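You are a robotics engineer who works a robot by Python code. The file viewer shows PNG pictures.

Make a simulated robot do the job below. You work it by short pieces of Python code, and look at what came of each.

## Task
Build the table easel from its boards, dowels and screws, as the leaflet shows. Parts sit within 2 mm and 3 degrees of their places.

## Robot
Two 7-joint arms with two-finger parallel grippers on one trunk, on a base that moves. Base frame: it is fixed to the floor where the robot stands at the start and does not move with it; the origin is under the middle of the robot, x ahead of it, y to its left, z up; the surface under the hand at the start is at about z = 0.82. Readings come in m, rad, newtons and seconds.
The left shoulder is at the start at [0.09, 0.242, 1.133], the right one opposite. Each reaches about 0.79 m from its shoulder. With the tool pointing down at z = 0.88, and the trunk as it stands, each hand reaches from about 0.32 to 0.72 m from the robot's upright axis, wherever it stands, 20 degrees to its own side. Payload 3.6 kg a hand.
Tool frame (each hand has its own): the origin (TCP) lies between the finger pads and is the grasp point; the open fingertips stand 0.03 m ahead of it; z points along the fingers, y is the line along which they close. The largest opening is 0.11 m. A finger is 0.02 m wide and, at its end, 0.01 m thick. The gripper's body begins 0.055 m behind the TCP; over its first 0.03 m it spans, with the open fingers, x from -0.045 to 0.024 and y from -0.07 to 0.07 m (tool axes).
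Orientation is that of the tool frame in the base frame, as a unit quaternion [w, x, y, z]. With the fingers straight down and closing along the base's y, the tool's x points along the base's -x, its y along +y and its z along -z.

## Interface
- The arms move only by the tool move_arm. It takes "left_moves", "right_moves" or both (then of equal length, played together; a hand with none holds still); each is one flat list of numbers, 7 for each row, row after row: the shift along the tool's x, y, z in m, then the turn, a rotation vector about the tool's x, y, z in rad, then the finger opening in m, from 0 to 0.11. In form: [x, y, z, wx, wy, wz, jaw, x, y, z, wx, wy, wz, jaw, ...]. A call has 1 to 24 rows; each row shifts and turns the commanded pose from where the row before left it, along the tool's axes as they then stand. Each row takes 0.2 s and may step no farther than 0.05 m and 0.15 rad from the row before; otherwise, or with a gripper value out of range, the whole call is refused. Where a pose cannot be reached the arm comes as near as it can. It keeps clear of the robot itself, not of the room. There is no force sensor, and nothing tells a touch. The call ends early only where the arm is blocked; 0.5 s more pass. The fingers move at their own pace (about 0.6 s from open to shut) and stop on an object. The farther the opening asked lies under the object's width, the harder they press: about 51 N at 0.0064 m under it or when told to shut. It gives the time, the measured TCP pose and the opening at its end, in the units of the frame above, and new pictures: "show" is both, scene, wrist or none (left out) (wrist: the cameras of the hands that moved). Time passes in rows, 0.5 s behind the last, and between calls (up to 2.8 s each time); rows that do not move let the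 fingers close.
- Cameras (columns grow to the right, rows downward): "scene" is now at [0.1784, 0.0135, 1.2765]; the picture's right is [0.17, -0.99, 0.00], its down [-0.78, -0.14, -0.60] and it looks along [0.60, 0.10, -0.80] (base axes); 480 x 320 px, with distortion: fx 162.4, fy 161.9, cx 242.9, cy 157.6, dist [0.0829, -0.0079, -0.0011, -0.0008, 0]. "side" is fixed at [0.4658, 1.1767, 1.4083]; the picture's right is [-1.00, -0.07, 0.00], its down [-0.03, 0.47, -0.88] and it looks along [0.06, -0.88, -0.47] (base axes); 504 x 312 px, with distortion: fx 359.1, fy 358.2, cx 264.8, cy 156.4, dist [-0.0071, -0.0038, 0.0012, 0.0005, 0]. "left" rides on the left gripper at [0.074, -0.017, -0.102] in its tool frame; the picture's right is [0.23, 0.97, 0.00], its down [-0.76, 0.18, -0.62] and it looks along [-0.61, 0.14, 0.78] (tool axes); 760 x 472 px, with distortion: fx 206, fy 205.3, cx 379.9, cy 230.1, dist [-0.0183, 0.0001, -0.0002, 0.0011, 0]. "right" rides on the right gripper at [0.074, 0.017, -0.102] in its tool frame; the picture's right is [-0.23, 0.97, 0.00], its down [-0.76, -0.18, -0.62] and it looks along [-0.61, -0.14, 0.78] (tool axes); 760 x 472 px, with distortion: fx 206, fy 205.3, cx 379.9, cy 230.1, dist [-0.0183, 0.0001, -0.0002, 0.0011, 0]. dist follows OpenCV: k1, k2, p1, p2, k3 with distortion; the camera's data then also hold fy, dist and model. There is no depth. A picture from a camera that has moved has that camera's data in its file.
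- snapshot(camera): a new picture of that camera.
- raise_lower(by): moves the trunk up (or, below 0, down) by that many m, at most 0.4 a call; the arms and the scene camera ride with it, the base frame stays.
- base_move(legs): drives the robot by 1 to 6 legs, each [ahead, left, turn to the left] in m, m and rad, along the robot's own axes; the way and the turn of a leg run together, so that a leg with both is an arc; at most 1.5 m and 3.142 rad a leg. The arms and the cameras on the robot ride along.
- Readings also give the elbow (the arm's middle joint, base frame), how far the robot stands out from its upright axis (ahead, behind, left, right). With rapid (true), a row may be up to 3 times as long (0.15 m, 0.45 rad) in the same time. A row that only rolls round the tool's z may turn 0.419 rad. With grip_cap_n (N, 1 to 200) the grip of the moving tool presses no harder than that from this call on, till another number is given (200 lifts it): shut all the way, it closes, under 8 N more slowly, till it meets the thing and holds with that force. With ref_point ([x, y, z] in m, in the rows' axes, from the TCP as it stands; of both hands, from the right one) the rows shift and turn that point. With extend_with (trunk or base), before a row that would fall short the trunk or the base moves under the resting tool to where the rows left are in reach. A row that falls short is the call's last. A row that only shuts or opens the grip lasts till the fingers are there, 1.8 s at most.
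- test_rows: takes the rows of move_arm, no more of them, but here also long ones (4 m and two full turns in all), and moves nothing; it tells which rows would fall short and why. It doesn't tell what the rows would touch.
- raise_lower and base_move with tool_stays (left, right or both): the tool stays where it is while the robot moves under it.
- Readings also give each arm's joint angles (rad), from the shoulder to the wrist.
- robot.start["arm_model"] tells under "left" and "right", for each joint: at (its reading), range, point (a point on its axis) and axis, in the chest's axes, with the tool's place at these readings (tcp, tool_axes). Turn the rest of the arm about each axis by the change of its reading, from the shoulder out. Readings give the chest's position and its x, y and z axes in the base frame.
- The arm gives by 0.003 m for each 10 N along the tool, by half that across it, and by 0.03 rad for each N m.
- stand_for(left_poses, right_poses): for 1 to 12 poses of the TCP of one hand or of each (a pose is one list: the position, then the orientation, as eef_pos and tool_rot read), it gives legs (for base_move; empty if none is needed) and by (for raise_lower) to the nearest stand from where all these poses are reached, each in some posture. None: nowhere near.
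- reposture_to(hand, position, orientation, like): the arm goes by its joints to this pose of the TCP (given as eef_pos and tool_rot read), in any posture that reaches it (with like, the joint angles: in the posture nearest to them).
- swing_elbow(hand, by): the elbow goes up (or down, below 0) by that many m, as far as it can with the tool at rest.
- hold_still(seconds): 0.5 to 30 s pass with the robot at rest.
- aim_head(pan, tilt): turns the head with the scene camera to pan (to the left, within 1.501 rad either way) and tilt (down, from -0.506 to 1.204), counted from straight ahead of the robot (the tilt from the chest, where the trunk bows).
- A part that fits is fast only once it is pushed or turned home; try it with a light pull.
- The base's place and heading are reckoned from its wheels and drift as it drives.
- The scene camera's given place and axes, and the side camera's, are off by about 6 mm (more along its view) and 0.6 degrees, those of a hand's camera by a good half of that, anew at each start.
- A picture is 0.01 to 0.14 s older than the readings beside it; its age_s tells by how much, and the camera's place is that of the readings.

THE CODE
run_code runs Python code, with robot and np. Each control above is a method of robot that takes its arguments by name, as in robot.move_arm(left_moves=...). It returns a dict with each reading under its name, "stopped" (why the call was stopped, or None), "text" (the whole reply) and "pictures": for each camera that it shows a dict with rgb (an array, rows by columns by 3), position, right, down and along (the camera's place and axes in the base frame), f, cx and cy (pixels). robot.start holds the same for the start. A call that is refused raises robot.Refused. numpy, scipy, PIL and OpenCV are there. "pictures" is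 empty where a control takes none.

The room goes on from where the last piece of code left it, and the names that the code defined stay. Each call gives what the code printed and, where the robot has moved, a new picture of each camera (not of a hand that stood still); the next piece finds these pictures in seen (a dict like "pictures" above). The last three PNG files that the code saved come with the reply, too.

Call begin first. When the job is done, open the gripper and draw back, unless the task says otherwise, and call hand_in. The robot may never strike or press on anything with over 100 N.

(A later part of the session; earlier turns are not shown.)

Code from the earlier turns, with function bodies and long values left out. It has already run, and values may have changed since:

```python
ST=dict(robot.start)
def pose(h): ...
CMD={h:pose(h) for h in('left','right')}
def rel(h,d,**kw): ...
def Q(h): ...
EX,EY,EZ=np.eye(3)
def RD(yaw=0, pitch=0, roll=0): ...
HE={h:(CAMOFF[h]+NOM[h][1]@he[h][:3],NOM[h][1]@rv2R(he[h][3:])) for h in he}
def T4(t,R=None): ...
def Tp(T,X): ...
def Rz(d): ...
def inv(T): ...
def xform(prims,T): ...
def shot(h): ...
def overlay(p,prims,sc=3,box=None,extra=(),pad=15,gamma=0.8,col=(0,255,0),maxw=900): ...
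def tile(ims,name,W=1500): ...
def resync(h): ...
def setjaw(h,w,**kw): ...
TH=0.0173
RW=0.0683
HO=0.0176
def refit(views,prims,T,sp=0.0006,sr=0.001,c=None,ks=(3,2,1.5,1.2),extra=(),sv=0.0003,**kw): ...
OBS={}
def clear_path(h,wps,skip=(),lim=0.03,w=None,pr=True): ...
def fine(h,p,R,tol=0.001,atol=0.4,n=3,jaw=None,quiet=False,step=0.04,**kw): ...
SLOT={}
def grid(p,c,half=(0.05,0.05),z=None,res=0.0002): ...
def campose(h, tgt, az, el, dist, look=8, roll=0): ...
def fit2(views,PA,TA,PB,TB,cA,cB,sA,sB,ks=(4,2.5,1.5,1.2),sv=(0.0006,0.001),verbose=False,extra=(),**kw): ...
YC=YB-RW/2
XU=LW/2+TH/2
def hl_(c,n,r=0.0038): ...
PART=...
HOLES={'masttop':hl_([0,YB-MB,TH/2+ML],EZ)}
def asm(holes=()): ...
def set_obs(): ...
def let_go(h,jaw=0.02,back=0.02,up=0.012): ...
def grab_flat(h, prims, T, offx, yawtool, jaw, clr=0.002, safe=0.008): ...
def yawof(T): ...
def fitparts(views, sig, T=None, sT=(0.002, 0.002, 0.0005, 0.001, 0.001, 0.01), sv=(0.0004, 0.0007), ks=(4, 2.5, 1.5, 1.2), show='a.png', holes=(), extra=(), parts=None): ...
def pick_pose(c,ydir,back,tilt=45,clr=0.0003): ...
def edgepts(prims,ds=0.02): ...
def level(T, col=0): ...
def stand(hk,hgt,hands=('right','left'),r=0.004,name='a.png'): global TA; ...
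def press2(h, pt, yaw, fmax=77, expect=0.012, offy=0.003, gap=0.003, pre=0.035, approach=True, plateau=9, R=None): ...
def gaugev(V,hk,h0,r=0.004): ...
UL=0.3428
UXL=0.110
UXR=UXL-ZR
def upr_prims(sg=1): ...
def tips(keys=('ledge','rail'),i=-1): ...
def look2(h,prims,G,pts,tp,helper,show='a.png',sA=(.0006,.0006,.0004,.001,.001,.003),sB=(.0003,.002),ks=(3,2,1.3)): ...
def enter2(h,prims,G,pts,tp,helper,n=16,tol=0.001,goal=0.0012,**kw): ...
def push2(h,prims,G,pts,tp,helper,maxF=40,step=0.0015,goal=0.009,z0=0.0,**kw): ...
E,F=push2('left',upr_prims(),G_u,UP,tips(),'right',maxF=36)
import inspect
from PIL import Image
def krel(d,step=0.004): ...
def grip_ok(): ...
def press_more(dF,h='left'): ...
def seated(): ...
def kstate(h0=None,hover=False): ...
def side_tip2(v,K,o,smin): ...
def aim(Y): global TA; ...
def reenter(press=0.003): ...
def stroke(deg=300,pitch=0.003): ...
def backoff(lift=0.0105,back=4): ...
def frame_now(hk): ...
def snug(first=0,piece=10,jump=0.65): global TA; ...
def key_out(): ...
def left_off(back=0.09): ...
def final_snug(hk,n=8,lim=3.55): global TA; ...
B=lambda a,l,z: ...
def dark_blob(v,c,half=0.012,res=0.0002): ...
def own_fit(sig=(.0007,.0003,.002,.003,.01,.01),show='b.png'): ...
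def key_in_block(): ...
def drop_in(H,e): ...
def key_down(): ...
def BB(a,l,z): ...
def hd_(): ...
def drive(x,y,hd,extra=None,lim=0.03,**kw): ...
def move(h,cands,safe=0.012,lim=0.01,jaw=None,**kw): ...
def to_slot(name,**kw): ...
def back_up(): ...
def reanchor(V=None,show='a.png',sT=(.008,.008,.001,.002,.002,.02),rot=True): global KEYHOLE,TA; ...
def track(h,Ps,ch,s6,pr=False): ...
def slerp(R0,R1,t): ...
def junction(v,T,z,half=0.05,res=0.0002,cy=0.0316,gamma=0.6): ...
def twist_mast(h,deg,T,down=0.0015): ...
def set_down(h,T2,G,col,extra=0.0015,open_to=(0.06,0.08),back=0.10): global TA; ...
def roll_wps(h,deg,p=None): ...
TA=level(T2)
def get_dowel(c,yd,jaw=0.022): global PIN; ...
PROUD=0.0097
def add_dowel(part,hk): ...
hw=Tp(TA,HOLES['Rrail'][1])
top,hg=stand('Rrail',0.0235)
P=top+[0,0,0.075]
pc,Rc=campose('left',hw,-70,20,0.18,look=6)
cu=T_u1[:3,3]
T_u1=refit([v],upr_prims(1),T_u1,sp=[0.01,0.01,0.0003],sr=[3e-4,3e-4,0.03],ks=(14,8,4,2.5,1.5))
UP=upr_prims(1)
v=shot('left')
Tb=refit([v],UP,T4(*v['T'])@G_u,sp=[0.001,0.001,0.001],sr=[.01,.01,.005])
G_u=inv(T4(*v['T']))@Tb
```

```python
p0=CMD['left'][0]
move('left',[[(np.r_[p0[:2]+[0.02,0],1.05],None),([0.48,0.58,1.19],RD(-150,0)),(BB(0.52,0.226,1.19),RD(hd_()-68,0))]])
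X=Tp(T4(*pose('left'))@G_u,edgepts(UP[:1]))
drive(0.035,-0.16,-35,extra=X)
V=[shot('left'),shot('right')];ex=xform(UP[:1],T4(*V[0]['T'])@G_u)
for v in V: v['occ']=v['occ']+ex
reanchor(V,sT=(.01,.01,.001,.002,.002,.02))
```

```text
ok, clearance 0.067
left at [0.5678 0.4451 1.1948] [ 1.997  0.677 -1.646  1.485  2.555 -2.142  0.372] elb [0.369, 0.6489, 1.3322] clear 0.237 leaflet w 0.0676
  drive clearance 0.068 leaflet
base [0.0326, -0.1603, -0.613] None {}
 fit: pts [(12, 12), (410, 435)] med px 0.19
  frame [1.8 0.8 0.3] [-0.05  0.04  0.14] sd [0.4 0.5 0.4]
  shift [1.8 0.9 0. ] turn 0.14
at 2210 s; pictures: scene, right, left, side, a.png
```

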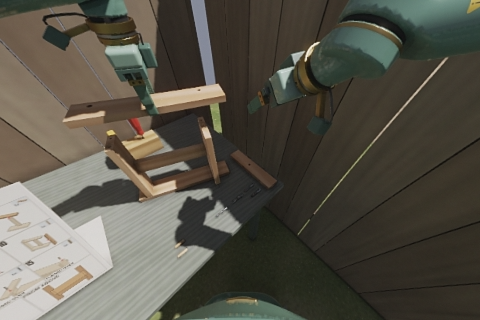

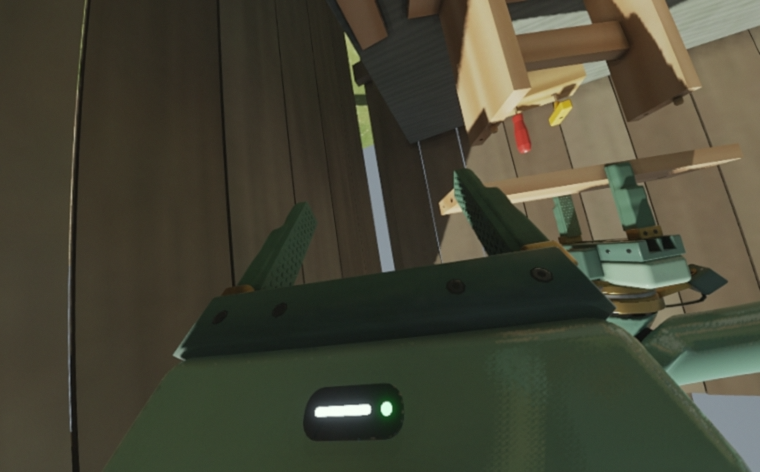

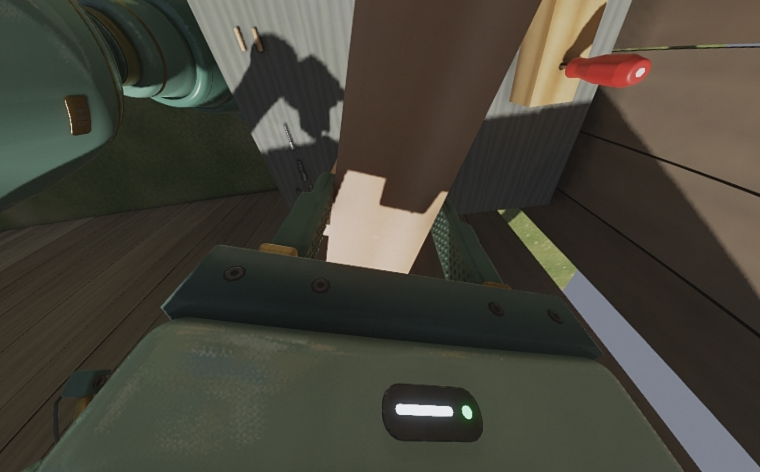

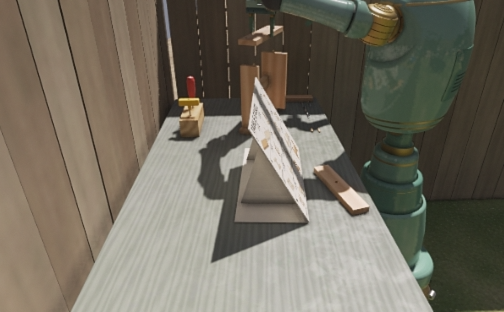

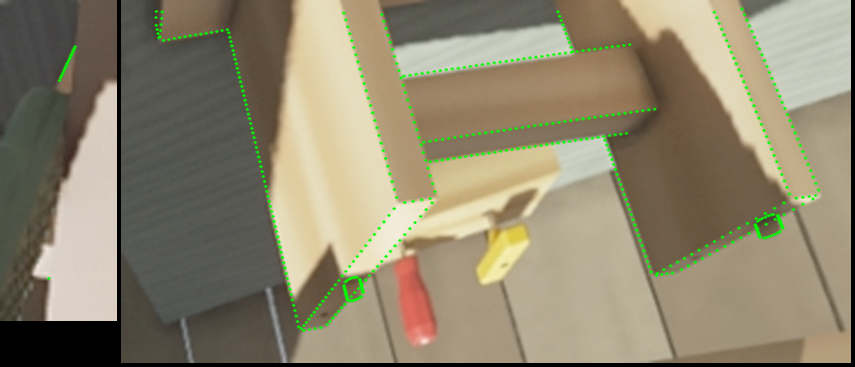

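```python
GO_uR=T4([XU,YC,UXL],np.column_stack([-EZ,EY,EX]));print(np.linalg.det(GO_uR[:3,:3]))
PTS=[np.array([UXL,-HO,-TH/2]),np.array([UXR,-HO,-TH/2])];TP=tips();print([Tp(GO_uR,p) for p in PTS],TP)
Tg=T4([0,0,PROUD+0.015])@TA@GO_uR@inv(G_u);fine('left',Tg[:3,3],Tg[:3,:3],n=2,tol=0.0015)
cm=Tp(TA,np.mean(TP,0));pc,Rc=campose('right',cm,3,-8,0.27,look=22);print(pc,cm)
Rc=RD(3,62);pc=np.array([0.325,-0.262,1.055])-Rc@HE['right'][0];print(pc)
move('right',[[([0.42,-0.36,1.14],RD(-5,55)),(pc,Rc)]],jaw=0.1)
E=look2('left',UP,G_u,PTS,TP,'right',sA=(.001,.001,.0004,.001,.001,.003),sB=(.001,.003));print(E*1000,fit2.x.round(4));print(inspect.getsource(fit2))
```

```text
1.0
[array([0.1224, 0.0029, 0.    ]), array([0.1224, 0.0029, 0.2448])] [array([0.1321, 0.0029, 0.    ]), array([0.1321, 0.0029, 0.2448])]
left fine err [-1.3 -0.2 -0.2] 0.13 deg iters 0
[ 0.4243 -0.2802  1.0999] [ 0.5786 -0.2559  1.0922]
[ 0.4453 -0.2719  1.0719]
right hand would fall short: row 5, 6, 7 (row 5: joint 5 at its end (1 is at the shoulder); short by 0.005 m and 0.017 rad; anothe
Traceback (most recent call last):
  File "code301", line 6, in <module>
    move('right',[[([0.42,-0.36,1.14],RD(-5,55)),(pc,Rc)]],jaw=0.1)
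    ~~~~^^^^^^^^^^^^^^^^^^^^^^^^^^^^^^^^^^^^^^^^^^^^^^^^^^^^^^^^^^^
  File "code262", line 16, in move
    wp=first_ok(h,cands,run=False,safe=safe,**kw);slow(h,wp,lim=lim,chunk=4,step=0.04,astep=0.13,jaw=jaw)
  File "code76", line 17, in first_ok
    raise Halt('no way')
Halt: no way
at 2211 s; pictures: scene, left, side
```

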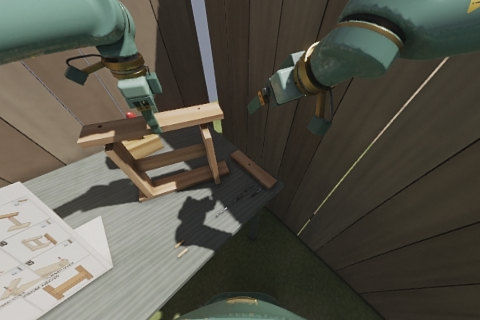

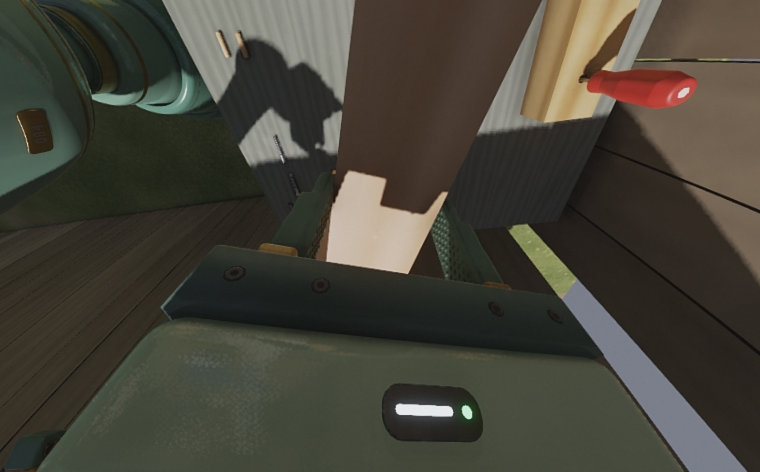

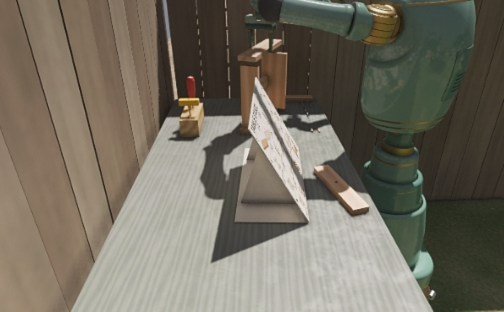

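```python
def camat(h,c,az,pitch):
    R=RD(az,pitch);return np.array(c)-R@HE[h][0],R
c_=[[([0.42,-0.38,1.14],RD(az,45)),camat('right',c,az,pt)] for c,az,pt in(([0.33,-0.30,1.055],18,52),([0.33,-0.30,1.055],15,45),([0.33,-0.28,1.06],5,42))]
move('right',c_,jaw=0.1)
E=look2('left',UP,G_u,PTS,TP,'right',sA=(.001,.001,.0004,.001,.001,.003),sB=(.001,.003)); print(E*1000,fit2.x.round(4))
```

```text
clear 0.009
clear 0.011
ok, clearance 0.019
right at [ 0.4503 -0.2822  1.0311] [ 1.84  -0.04  -1.967  1.887 -2.672  1.171 -1.857] elb [0.2167, -0.5347, 1.2959] clear 0.156 asm w 0.1002
[[  1.6278   1.2584 -15.6261]
 [  1.7659   1.2289 -14.5871]] [ 0.0006  0.0012 -0.0001  0.0003 -0.0006  0.001   0.0001 -0.     -0.0001 -0.0014  0.0003  0.0008  0.0001  0.0005 -0.0002  0.0003 -0.0004  0.0004]
at 2214 s; pictures: scene, right, side, a.png
```

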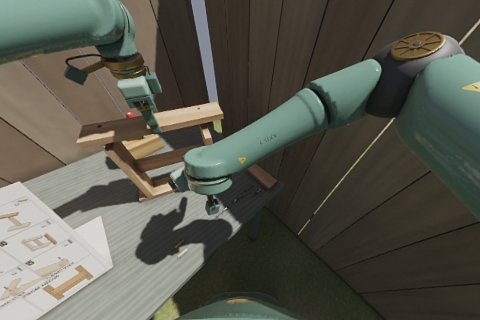

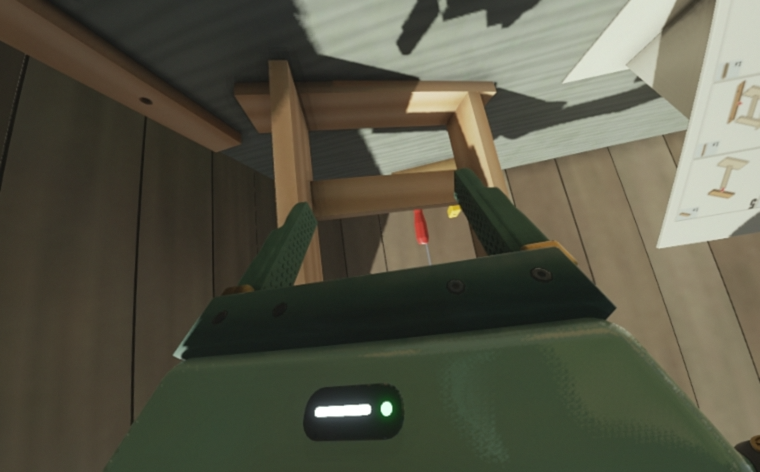

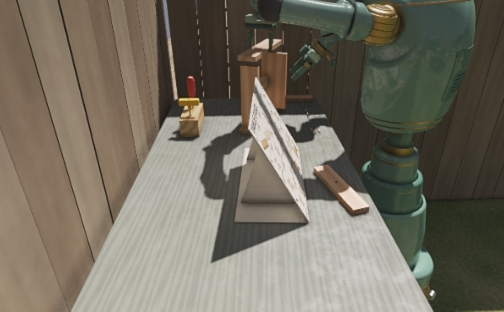

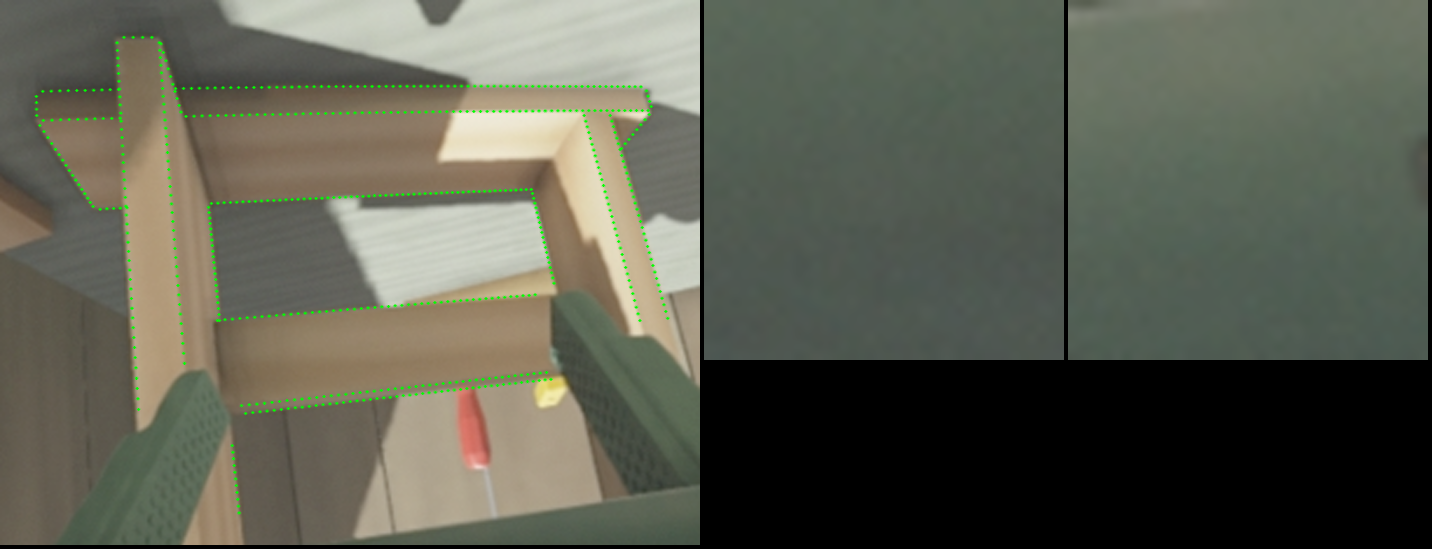

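```python
c_=[[camat('right',c,az,pt)] for c,az,pt in(([0.33,-0.28,1.14],8,62),([0.33,-0.29,1.15],10,58),([0.32,-0.30,1.16],14,56))]
move('right',c_,jaw=0.11)
E=look2('left',UP,G_u,PTS,TP,'right',sA=(.001,.001,.0004,.001,.001,.003),sB=(.001,.003));print(E*1000,fit2.x.round(4))
```

```text
right hand would fall short: row 4 (row 4: joint 5 at its end (1 is at the shoulder); short by 0.013 m and 0.035 rad; another post
ok, clearance 0.016
right at [ 0.4513 -0.2838  1.16  ] [ 2.023  0.099 -1.826  2.066 -2.789  1.164 -1.812] elb [0.1829, -0.5605, 1.3542] clear 0.198 fenceR w 0.11
[[  2.0948  -0.5396 -15.7316]
 [  1.5178  -0.4103 -15.4651]] [ 0.0008  0.0003 -0.0008 -0.0001  0.0001  0.0047  0.      0.0006 -0.0001 -0.0011 -0.0052  0.0005 -0.      0.0005  0.0005  0.0005 -0.0012  0.0007]
at 2216 s; pictures: scene, right, side, a.png
```

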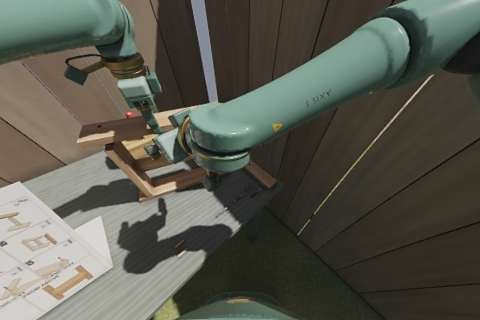

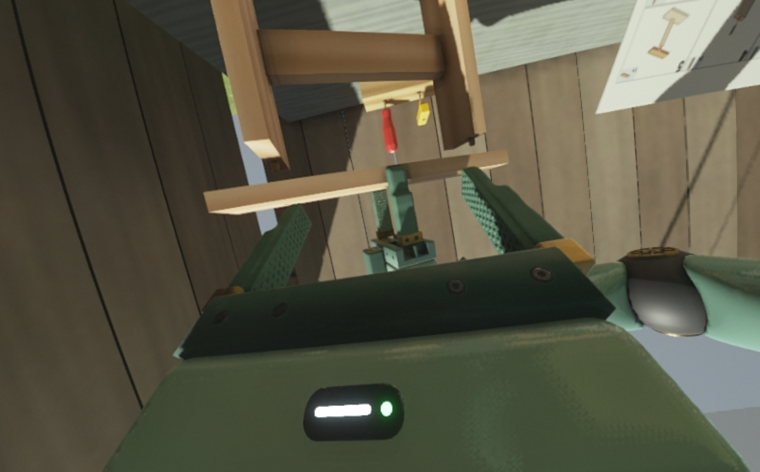

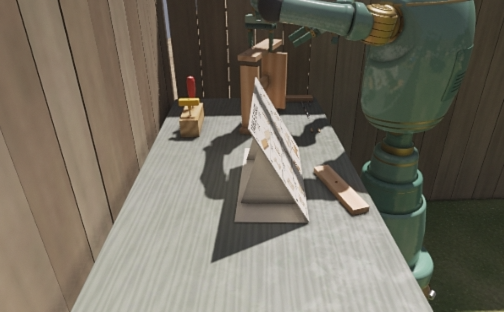

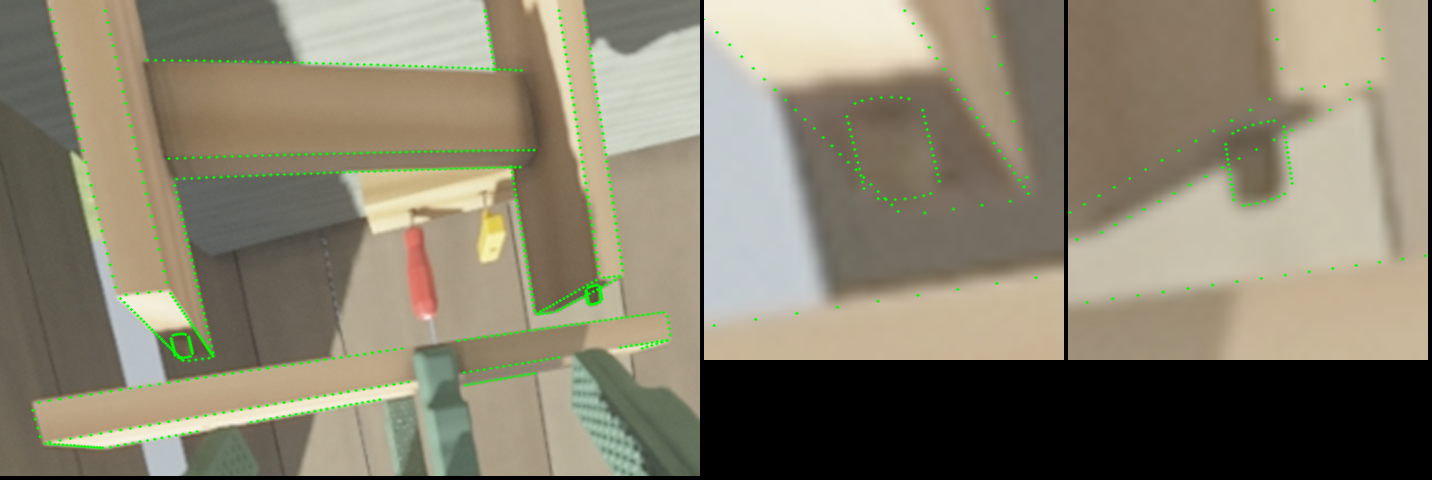

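```python
V0=look2.views;home=(CMD['right'][0].copy(),CMD['right'][1].copy())
c_=[[([0.42,-0.40,1.19],RD(20,55)),camat('right',c,az,pt)] for c,az,pt in(([0.42,-0.60,1.16],50,58),([0.40,-0.58,1.17],40,55),([0.38,-0.56,1.17],30,55))]
move('right',c_,jaw=0.11);v2=shot('right');V=V0+[v2]
Tt=T4(*V0[0]['T']);cm=Tp(TA,np.mean(TP,0))
TA2,Tb2=fit2(V,asm(),TA,UP,Tt@G_u,cm,Tt[:3,3],(.002,.002,.0004,.001,.001,.004),[.001]*3+[.004]*3,ks=(4,2.5,1.5,1.2),sv=(0.001,0.0015),verbose=True)
E=np.array([Tp(TA2,t)-Tp(Tb2,p) for t,p in zip(TP,PTS)]);print(E*1000,(fit2.x*1000).round(1),(fit2.sd*1000).round(1))
tile([overlay(v2,fit2.pr[2],maxw=1000,gamma=0.7)],'a.png')
```

```text
ok, clearance 0.055
right at [ 0.51   -0.5156  1.1678] [ 2.159  0.239 -2.503  1.206 -2.426 -0.976 -1.438] elb [0.1433, -0.5979, 1.373] clear 0.103 fenceR w 0.11
 fit: pts [(43, 43), (566, 623), (318, 336)] med px 0.19
[[  3.2589   0.4309 -16.0487]
 [  3.1735   0.4503 -15.7478]] [ 2.   0.5 -1.  -0.1  0.3  2.6 -0.2 -0.1  0.  -1.5 -6.3  0.4 -1.1 -0.   0.6  1.4 -1.2  1.8 -1.7  0.8  0.3 -0.2 -0.1 -0.5] [0.3 0.6 0.2 0.8 0.8 1.1 0.2 0.6 0.2 0.9 1.6 1.1 0.4 0.6 0.3 0.8 1.  1.1 0.4 0.6 0.4 1.  1.1 1. ]
at 2220 s; pictures: scene, right, side, a.png
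```

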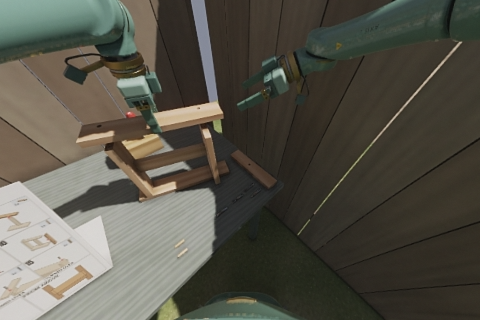

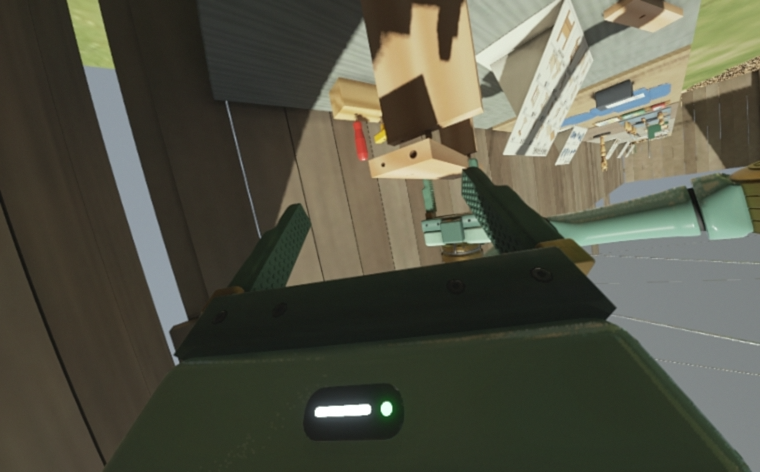

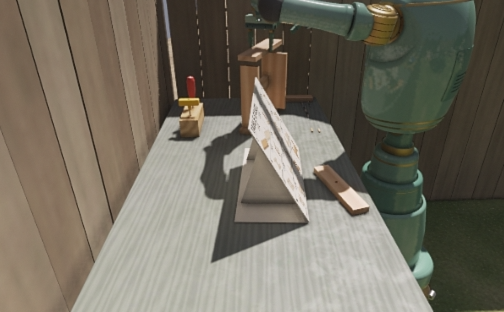

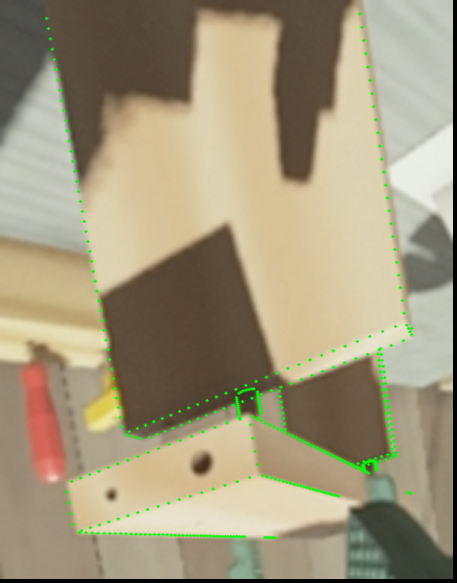

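```python
TA=TA2.copy();G_u=inv(Tt)@Tb2;set_obs()
move('right',[[([0.42,-0.40,1.19],RD(20,55)),home]]);print(Q('right'))
kw=dict(sA=(.0003,.0004,.0003,.001,.001,.002))
ok=enter2('left',UP,G_u,PTS,TP,'right',**kw);print(ok)
```

```text
ok, clearance 0.054
right at [ 0.4504 -0.2818  1.1561] [ 2.143  0.045 -1.958  2.061 -2.786  1.04  -1.602] elb [0.1786, -0.5439, 1.3943] clear 0.215 fenceR w 0.11
[ 2.143  0.045 -1.958  2.061 -2.786  1.04  -1.602]
   [[3.1, -2.0, -16.1], [2.3, -1.9, -15.6]] lag [-1.   2.7  0.7]
   [[2.4, 1.6, -1.7], [1.5, 1.8, -1.4]] lag [-1.5  0.2 -0.1]
   [[1.1, 1.1, -2.0], [0.1, 1.4, -1.7]] lag [-1.3 -0.2 -0. ]
   [[-0.7, 0.5, -1.6], [0.3, 0.3, -2.1]] lag [-0.4 -0.1  1.5]
   [[-0.7, 0.4, -1.5], [0.9, 0.1, 1.3]] lag [-0.5  0.5  0.5]
   [[-1.3, 0.8, -1.4], [0.4, 0.5, 1.6]] lag [ 0.  -0.3  1.4]
   [[-1.5, 0.8, -1.3], [0.2, 0.5, 1.7]] lag [ 0.2 -0.5  2.4]
   [[-1.4, 0.9, -1.3], [0.3, 0.6, 1.9]] lag [ 0.4 -0.7  3.2]
   [[-0.9, 0.9, -1.3], [0.4, 0.6, 2.2]] lag [ 0.5 -1.   4. ]
   [[-0.9, 0.9, -1.3], [0.5, 0.6, 2.2]] lag [ 0.6 -1.2  5. ]
   [[-0.5, 0.9, -1.4], [0.8, 0.6, 2.4]] lag [ 0.4 -1.2  6.1]
   [[-0.0, 0.7, -1.4], [0.7, 0.5, 2.5]] lag [ 0.1 -1.3 -1.1]
   [[1.6, -1.2, 1.2], [-0.1, -0.8, 2.3]] lag [-0.1  0.6 -1. ]
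   [[1.8, -1.1, 1.1], [-0.1, -0.7, 2.3]] lag [-0.6  0.9 -0. ]
   [[1.7, -1.1, 1.7], [-0.3, -0.7, 2.3]] lag [-0.9  1.1  0.8]
True
at 2231 s; pictures: scene, right, left, side, a.png
```

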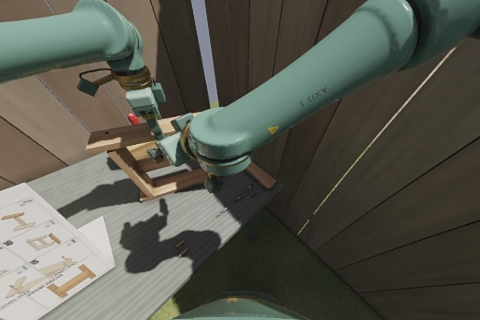

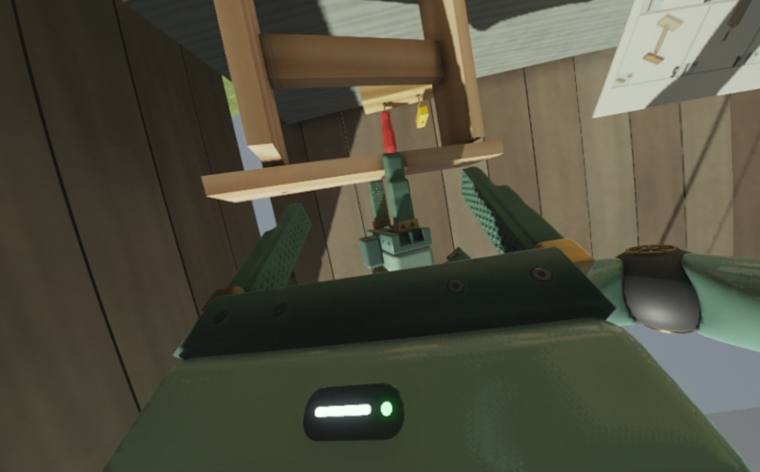

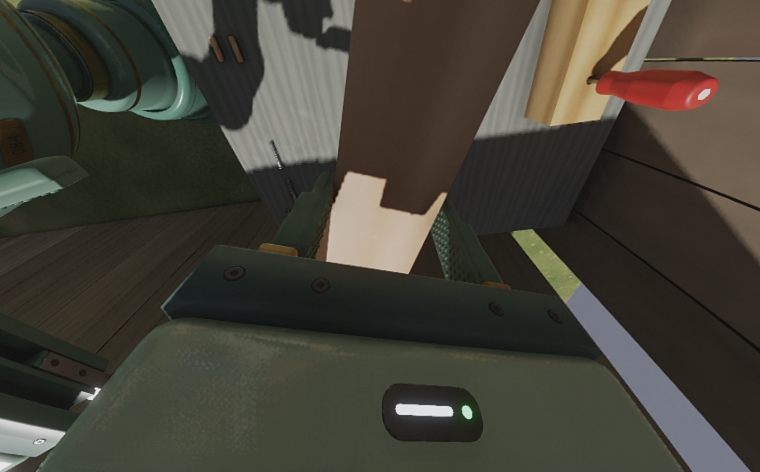

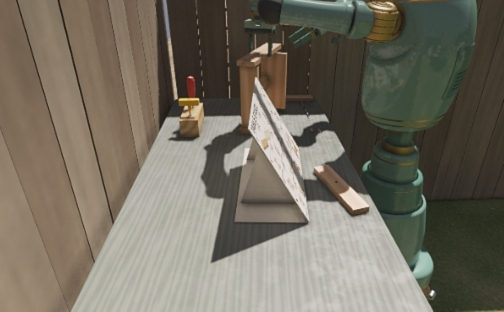

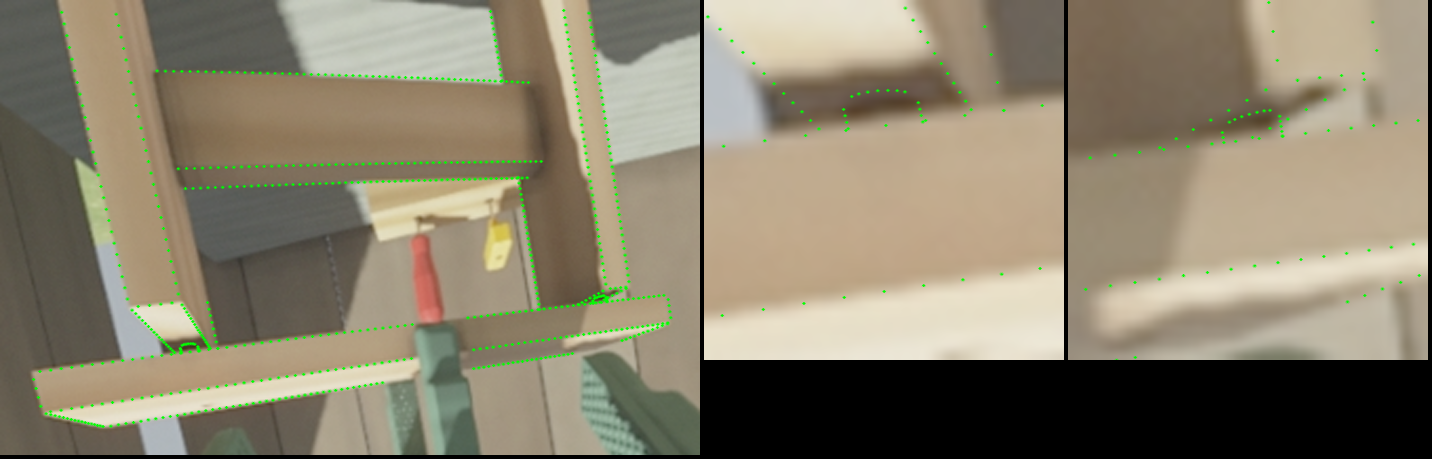

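```python
E=look2('left',UP,G_u,PTS,TP,'right',sA=(.002,.002,.0004,.003,.003,.008),sB=(.0005,.005),ks=(5,3,2,1.3));print(E*1000,(fit2.x[:12]*1000).round(1));TA=level(look2.TA);set_obs()
E,F=push2('left',UP,G_u,PTS,TP,'right',maxF=40,z0=0.0)
```

```text
[[ 2.2802 -0.5597  1.4864]
 [ 0.2666 -0.0976  2.4339]] [  1.    1.6   0.1   1.5   1.    0.2   0.   -0.1  -0.5 -10.3   0.3   1.4]
   [[1.7, -0.4, 1.9], [0.1, 0.0, 2.6]] 6 [-0.2  0.2 -0.7  0.5  1.2 -1.4  0.1 -0.1 -0.3 -9.9  1.8  1.6]
   [[2.2, -0.1, 2.3], [0.5, 0.3, 2.5]] 11 [ -0.4   0.   -0.7   1.   -0.   -1.2   0.1   0.2  -0.3 -10.5   1.2   1.8]
   [[2.3, 0.1, 2.7], [0.3, 0.5, 3.0]] 14 [ -0.6   0.3  -0.7  -0.   -1.9   0.1   0.2   0.4  -0.2 -10.8   1.4   1.9]
   [[2.3, 0.2, 3.0], [0.4, 0.6, 3.1]] 18 [ -0.3   0.1  -0.7   0.3  -0.8   0.3   0.1   0.4  -0.2 -10.    0.2   2.2]
   [[1.9, -0.2, 3.6], [-0.1, 0.2, 4.0]] 22 [ -0.3   0.4  -0.4   0.4  -1.4   0.1   0.1   0.2  -0.2 -11.6  -0.    1.6]
   [[2.0, 0.3, 4.4], [0.4, 0.7, 4.5]] 25 [-0.7  0.1 -0.6 -0.2 -0.2 -0.5  0.2  0.5 -0.2 -9.7  0.6  2.2]
   [[2.2, 0.0, 4.5], [0.7, 0.4, 4.9]] 28 [ -0.7  -0.4  -0.7  -0.3  -0.4  -1.2   0.2   0.4  -0.2 -10.5   2.    1.7]
   [[2.2, -0.1, 4.7], [0.4, 0.3, 5.3]] 32 [ -0.5  -0.4  -0.7   0.1  -1.7  -0.1   0.1   0.2  -0.2 -11.1   1.7   1.5]
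   [[2.0, -0.2, 4.9], [0.1, 0.2, 5.9]] 34 [ -0.6  -0.2  -1.1   0.5  -3.1   0.2   0.    0.1  -0.  -11.5   2.    1.3]
   [[2.1, -0.1, 5.0], [0.2, 0.3, 5.8]] 39 [ -0.6  -0.1  -1.1   0.2  -2.3  -0.1   0.1   0.1  -0.  -11.4   2.    1.4]
   [[2.0, -0.3, 6.0], [0.5, 0.1, 6.5]] 41 [ -0.9  -0.1  -1.1  -0.4  -0.4  -1.3   0.1   0.1   0.1 -10.6   2.9   1.5]
at 2235 s; pictures: scene, left, side, a.png
```

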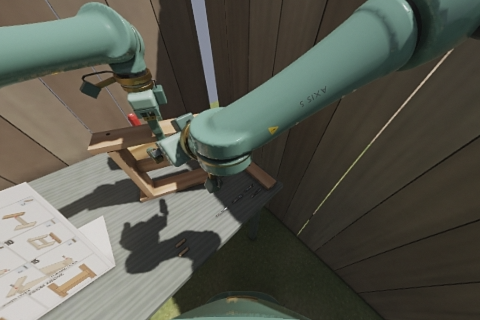

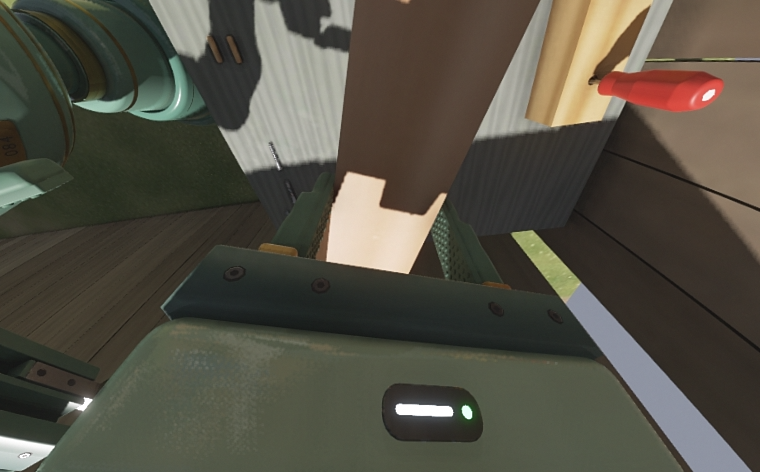

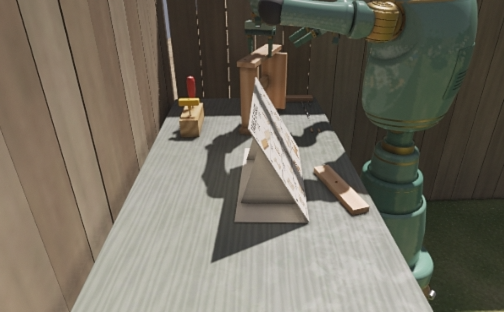

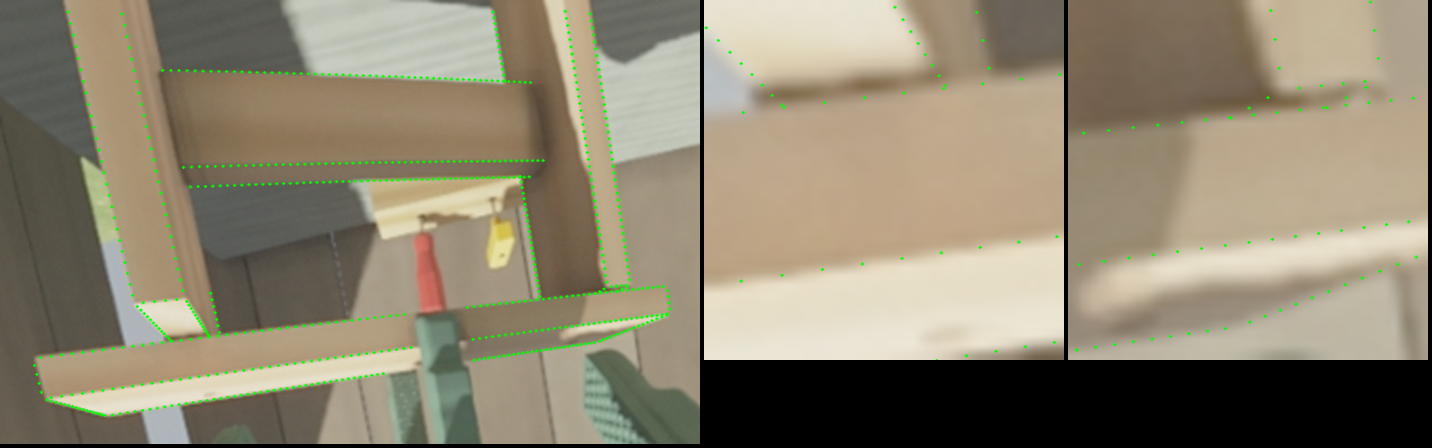

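```python
rel('left',[0,0,look2.lag[2]-0.0005],quiet=True,check=False,step=0.005);setjaw('left',0.075);setjaw('left',0.09);rel('left',[0,0,0.06],quiet=True,check=False,step=0.02);resync('left')
PART['ledge']=PART['ledge'][:1];PART['rail']=PART['rail'][:1];PART['uR']=[('box',T4([0.0035,0,0])@GO_uR,(UL,RW,TH))];set_obs()
move('right',[[([0.40,-0.36,1.19],RD(10,50))],[([0.40,-0.40,1.2],RD(10,45))]])
for z,exp in((0.2448,0.0035),(0.0,0.0035),(0.2448,0.0005)):
    pt=Tp(TA,[XU+TH/2+exp,YC-HO+0.003,z]);print(press2('left',pt,-103,fmax=62,expect=exp,offy=0,plateau=99));rel('left',[0,0,0.02],quiet=True,check=False)
PART['uR']=[('box',GO_uR.copy(),(UL,RW,TH))];set_obs()
```

```text
ok, clearance 0.069
right at [ 0.4008 -0.3592  1.1858] [ 2.32   0.326 -2.011  2.22  -2.424  0.841 -1.798] elb [0.1025, -0.5947, 1.4342] clear 0.174 fenceR w 0.11
  press fmax [(-2.6, 3), (-0.8, 1), (1.1, 5), (1.0, 15), (0.9, 25), (2.7, 29), (3.3, 37), (3.5, 41), (3.5, 45), (3.5, 50), (3.5, 54), (3.3, 59), (3.4, 63)]
(np.float64(0.0033770763305362994), np.float64(63.042192037831626))
  press fmax [(-1.8, 0), (-0.4, 0), (1.4, 4), (2.6, 10), (2.6, 20), (3.4, 27), (3.5, 37), (3.3, 48), (3.3, 52), (3.3, 56), (3.3, 60), (3.3, 65)]
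(np.float64(0.00328472662664403), np.float64(64.84266605872807))
  press fmax [(-2.2, 0), (-1.3, 1), (0.2, 6), (0.2, 16), (0.3, 26), (0.3, 36), (0.3, 46), (0.5, 49), (0.5, 54), (0.8, 57), (0.3, 63)]
(np.float64(0.000348756893983726), np.float64(62.96346893814695))
at 2276 s; pictures: scene, right, left, side
```

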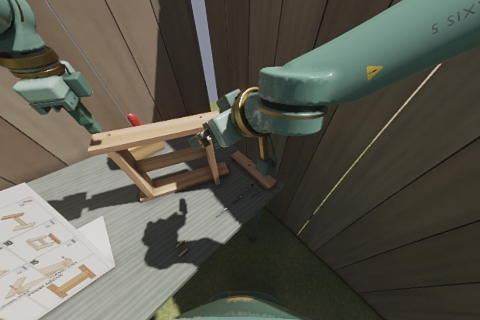

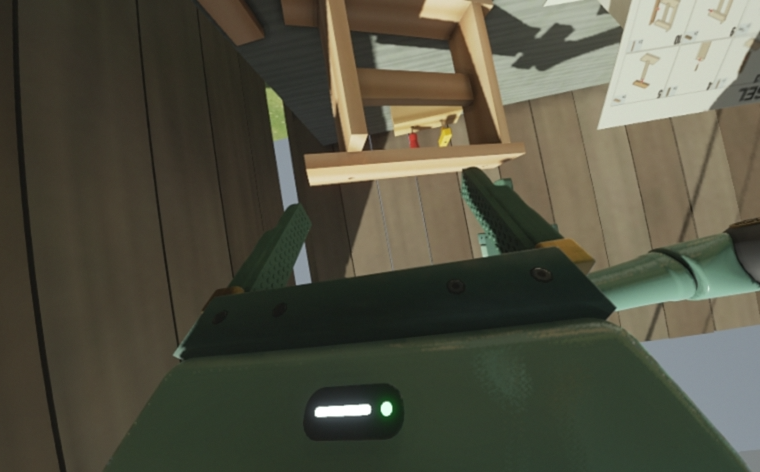

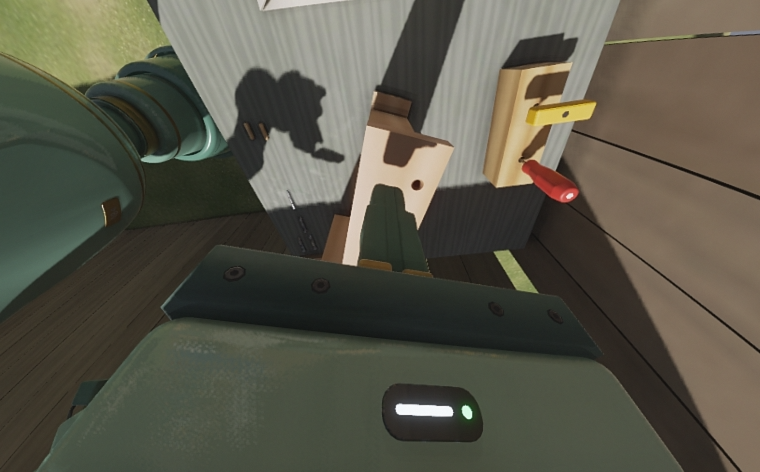

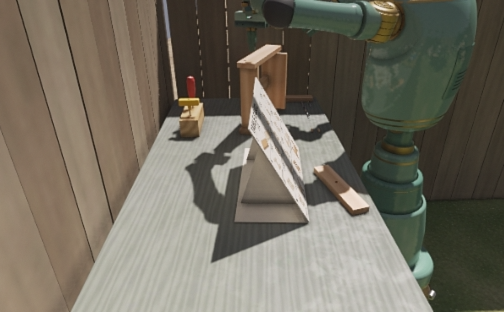

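```python
rel('left',[0,0,0.04],quiet=True,check=False)
drive(0.025,-0.17,-14)
for k,z in(('ledge',0.0),('rail',0.2448)): HOLES['sR'+k]=hl_([XU+TH/2,YC+HO,z],EX,0.0048)
for k in('Rledge','Rrail','pRledge','pRrail'): HOLES.pop(k)
hw=Tp(TA,HOLES['sRledge'][1]);pc,Rc=campose('left',Tp(TA,[XU,YC,0.12]),-55,12,0.30,look=10);print(pc)
move('left',[[([0.55,0.0,1.22],RD(-65,35)),(pc,Rc)]],jaw=0.1)
V=[shot('left'),shot('right')];reanchor(V,show=None)
T2=fitparts(V,{'uR':(.001,.001,.001,.005,.005,.005),'uL':(.001,.001,.001,.005,.005,.005)},show='a.png')
```

```text
drive clearance 0.076 asm
base [0.0284, -0.1725, -0.244] None {}
[ 0.5127 -0.1029  1.1815]
ok, clearance 0.049
left at [ 0.5126 -0.1007  1.1812] [ 1.457  1.333 -1.37   2.398  1.052 -0.628  0.874] elb [0.3077, 0.3148, 1.2437] clear 0.184 leaflet w 0.1
 fit: pts [(432, 435), (558, 596)] med px 0.23
  frame [-2.3  1.6  1. ] [ 0.03 -0.18  0.06] sd [0.3 0.3 0.3]
  shift [-2.3  1.6 -0. ] turn 0.06
 fit: pts [(442, 445), (579, 605)] med px 0.17
  frame [ 0.6 -0.   0. ] [-0.02 -0.06 -0.09] sd [0.3 0.3 0.3]
   uR [ 1.21 -1.31 -0.3 ] [-0.02  0.01 -0.18] sd [0.14 0.36 0.15] [0.09 0.04 0.08]
   uL [ 0.08  0.7  -0.89] [-0.16  0.03 -0.07] sd [0.69 0.59 0.61] [0.18 0.23 0.26]
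at 2282 s; pictures: scene, right, left, side, a.png
```

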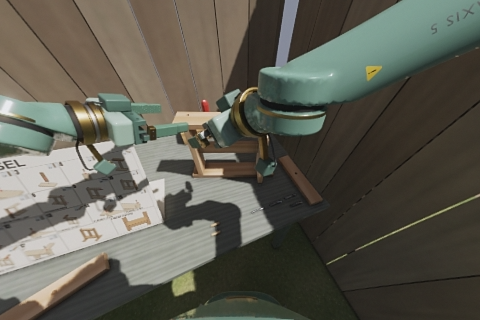

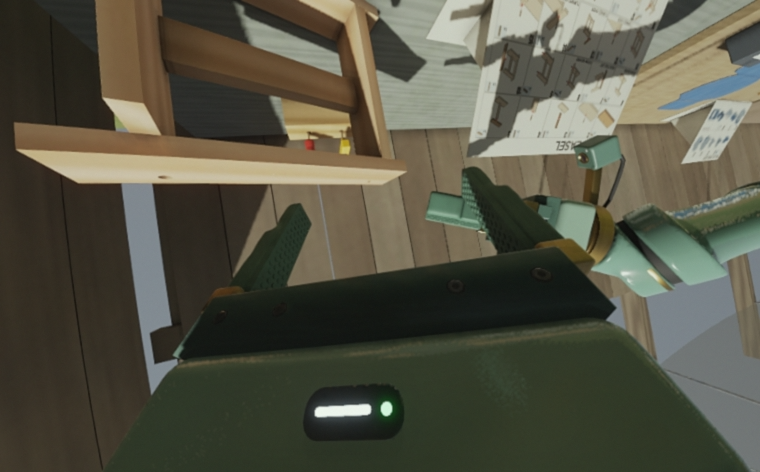

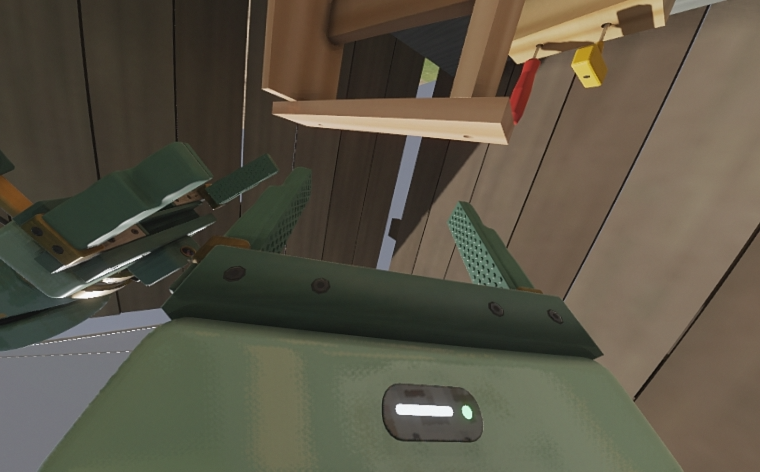

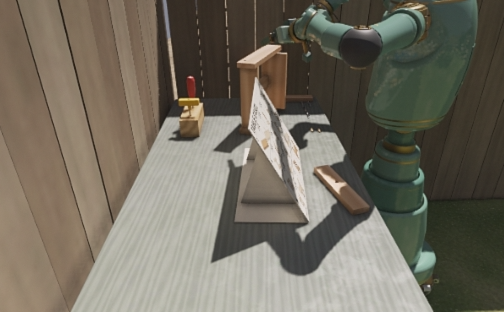

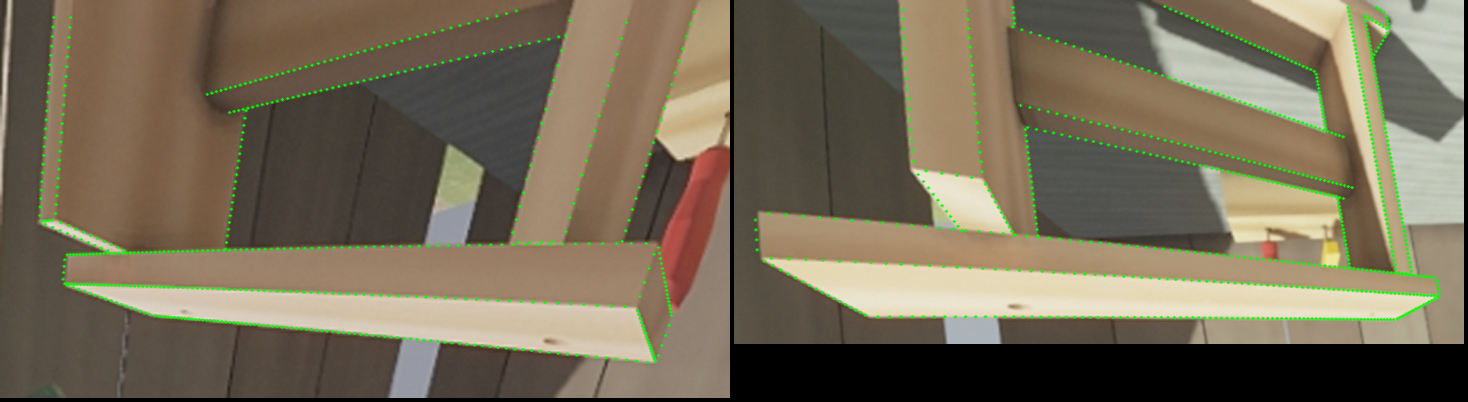

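```python
TA=level(T2);Tu=PART['uR'][0][1].copy();Tu[:3,3]+=[0.0006,-0.0008,-0.0002];PART['uR']=[('box',Tu,(UL,RW,TH))];set_obs()
for k,x in(('ledge',UXL),('rail',UXR)): HOLES['sR'+k]=hl_(Tp(Tu,[x,HO,TH/2]),EX,0.0048)
hw=Tp(TA,HOLES['sRledge'][1]);pc,Rc=campose('left',hw,-95,24,0.29,look=8);print(hw,pc)
move('left',[[([0.56,-0.12,1.23],RD(-70,62)),(pc,Rc)]],jaw=0.1)
c=SLOT['s6'];p,R=pick_pose(c,96.7,0.010,45);print(c)
wps=[([0.38,-0.36,1.16],RD(-35,20)),([0.37,-0.38,1.02],RD(-75,-25)),(p+[0,0,0.05],R),(p+[0,0,0.016],R)];clear_path('right',wps,lim=0.04)
move('right',[wps],jaw=0.024);A=shot('right');tile([grid(A,c,half=(0.025,0.045),res=0.0001)],'a.png')
```

```text
[ 0.5863 -0.3791  1.1004] [ 0.6189 -0.2356  1.2258]
ok, clearance 0.04
left at [ 0.6169 -0.2361  1.2265] [ 1.644  0.6   -1.319  1.295  2.55  -1.241 -0.506] elb [0.4387, 0.1354, 1.262] clear 0.154 leaflet w 0.1
[ 0.397  -0.3211  0.    ]
  near {'table': (0.036, 'hand', [0.4, -0.35, 0.86]), 'asm': (0.017, 'hand', [0.4, -0.35, 0.86])}
ok, clearance 0.017
right at [ 0.3998 -0.3443  0.8671] [ 1.283  0.625 -1.868  1.531 -1.187  0.869 -1.737] elb [0.222, -0.6341, 1.1515] clear 0.088 asm w 0.0239
at 2293 s; pictures: scene, right, left, side, a.png
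```

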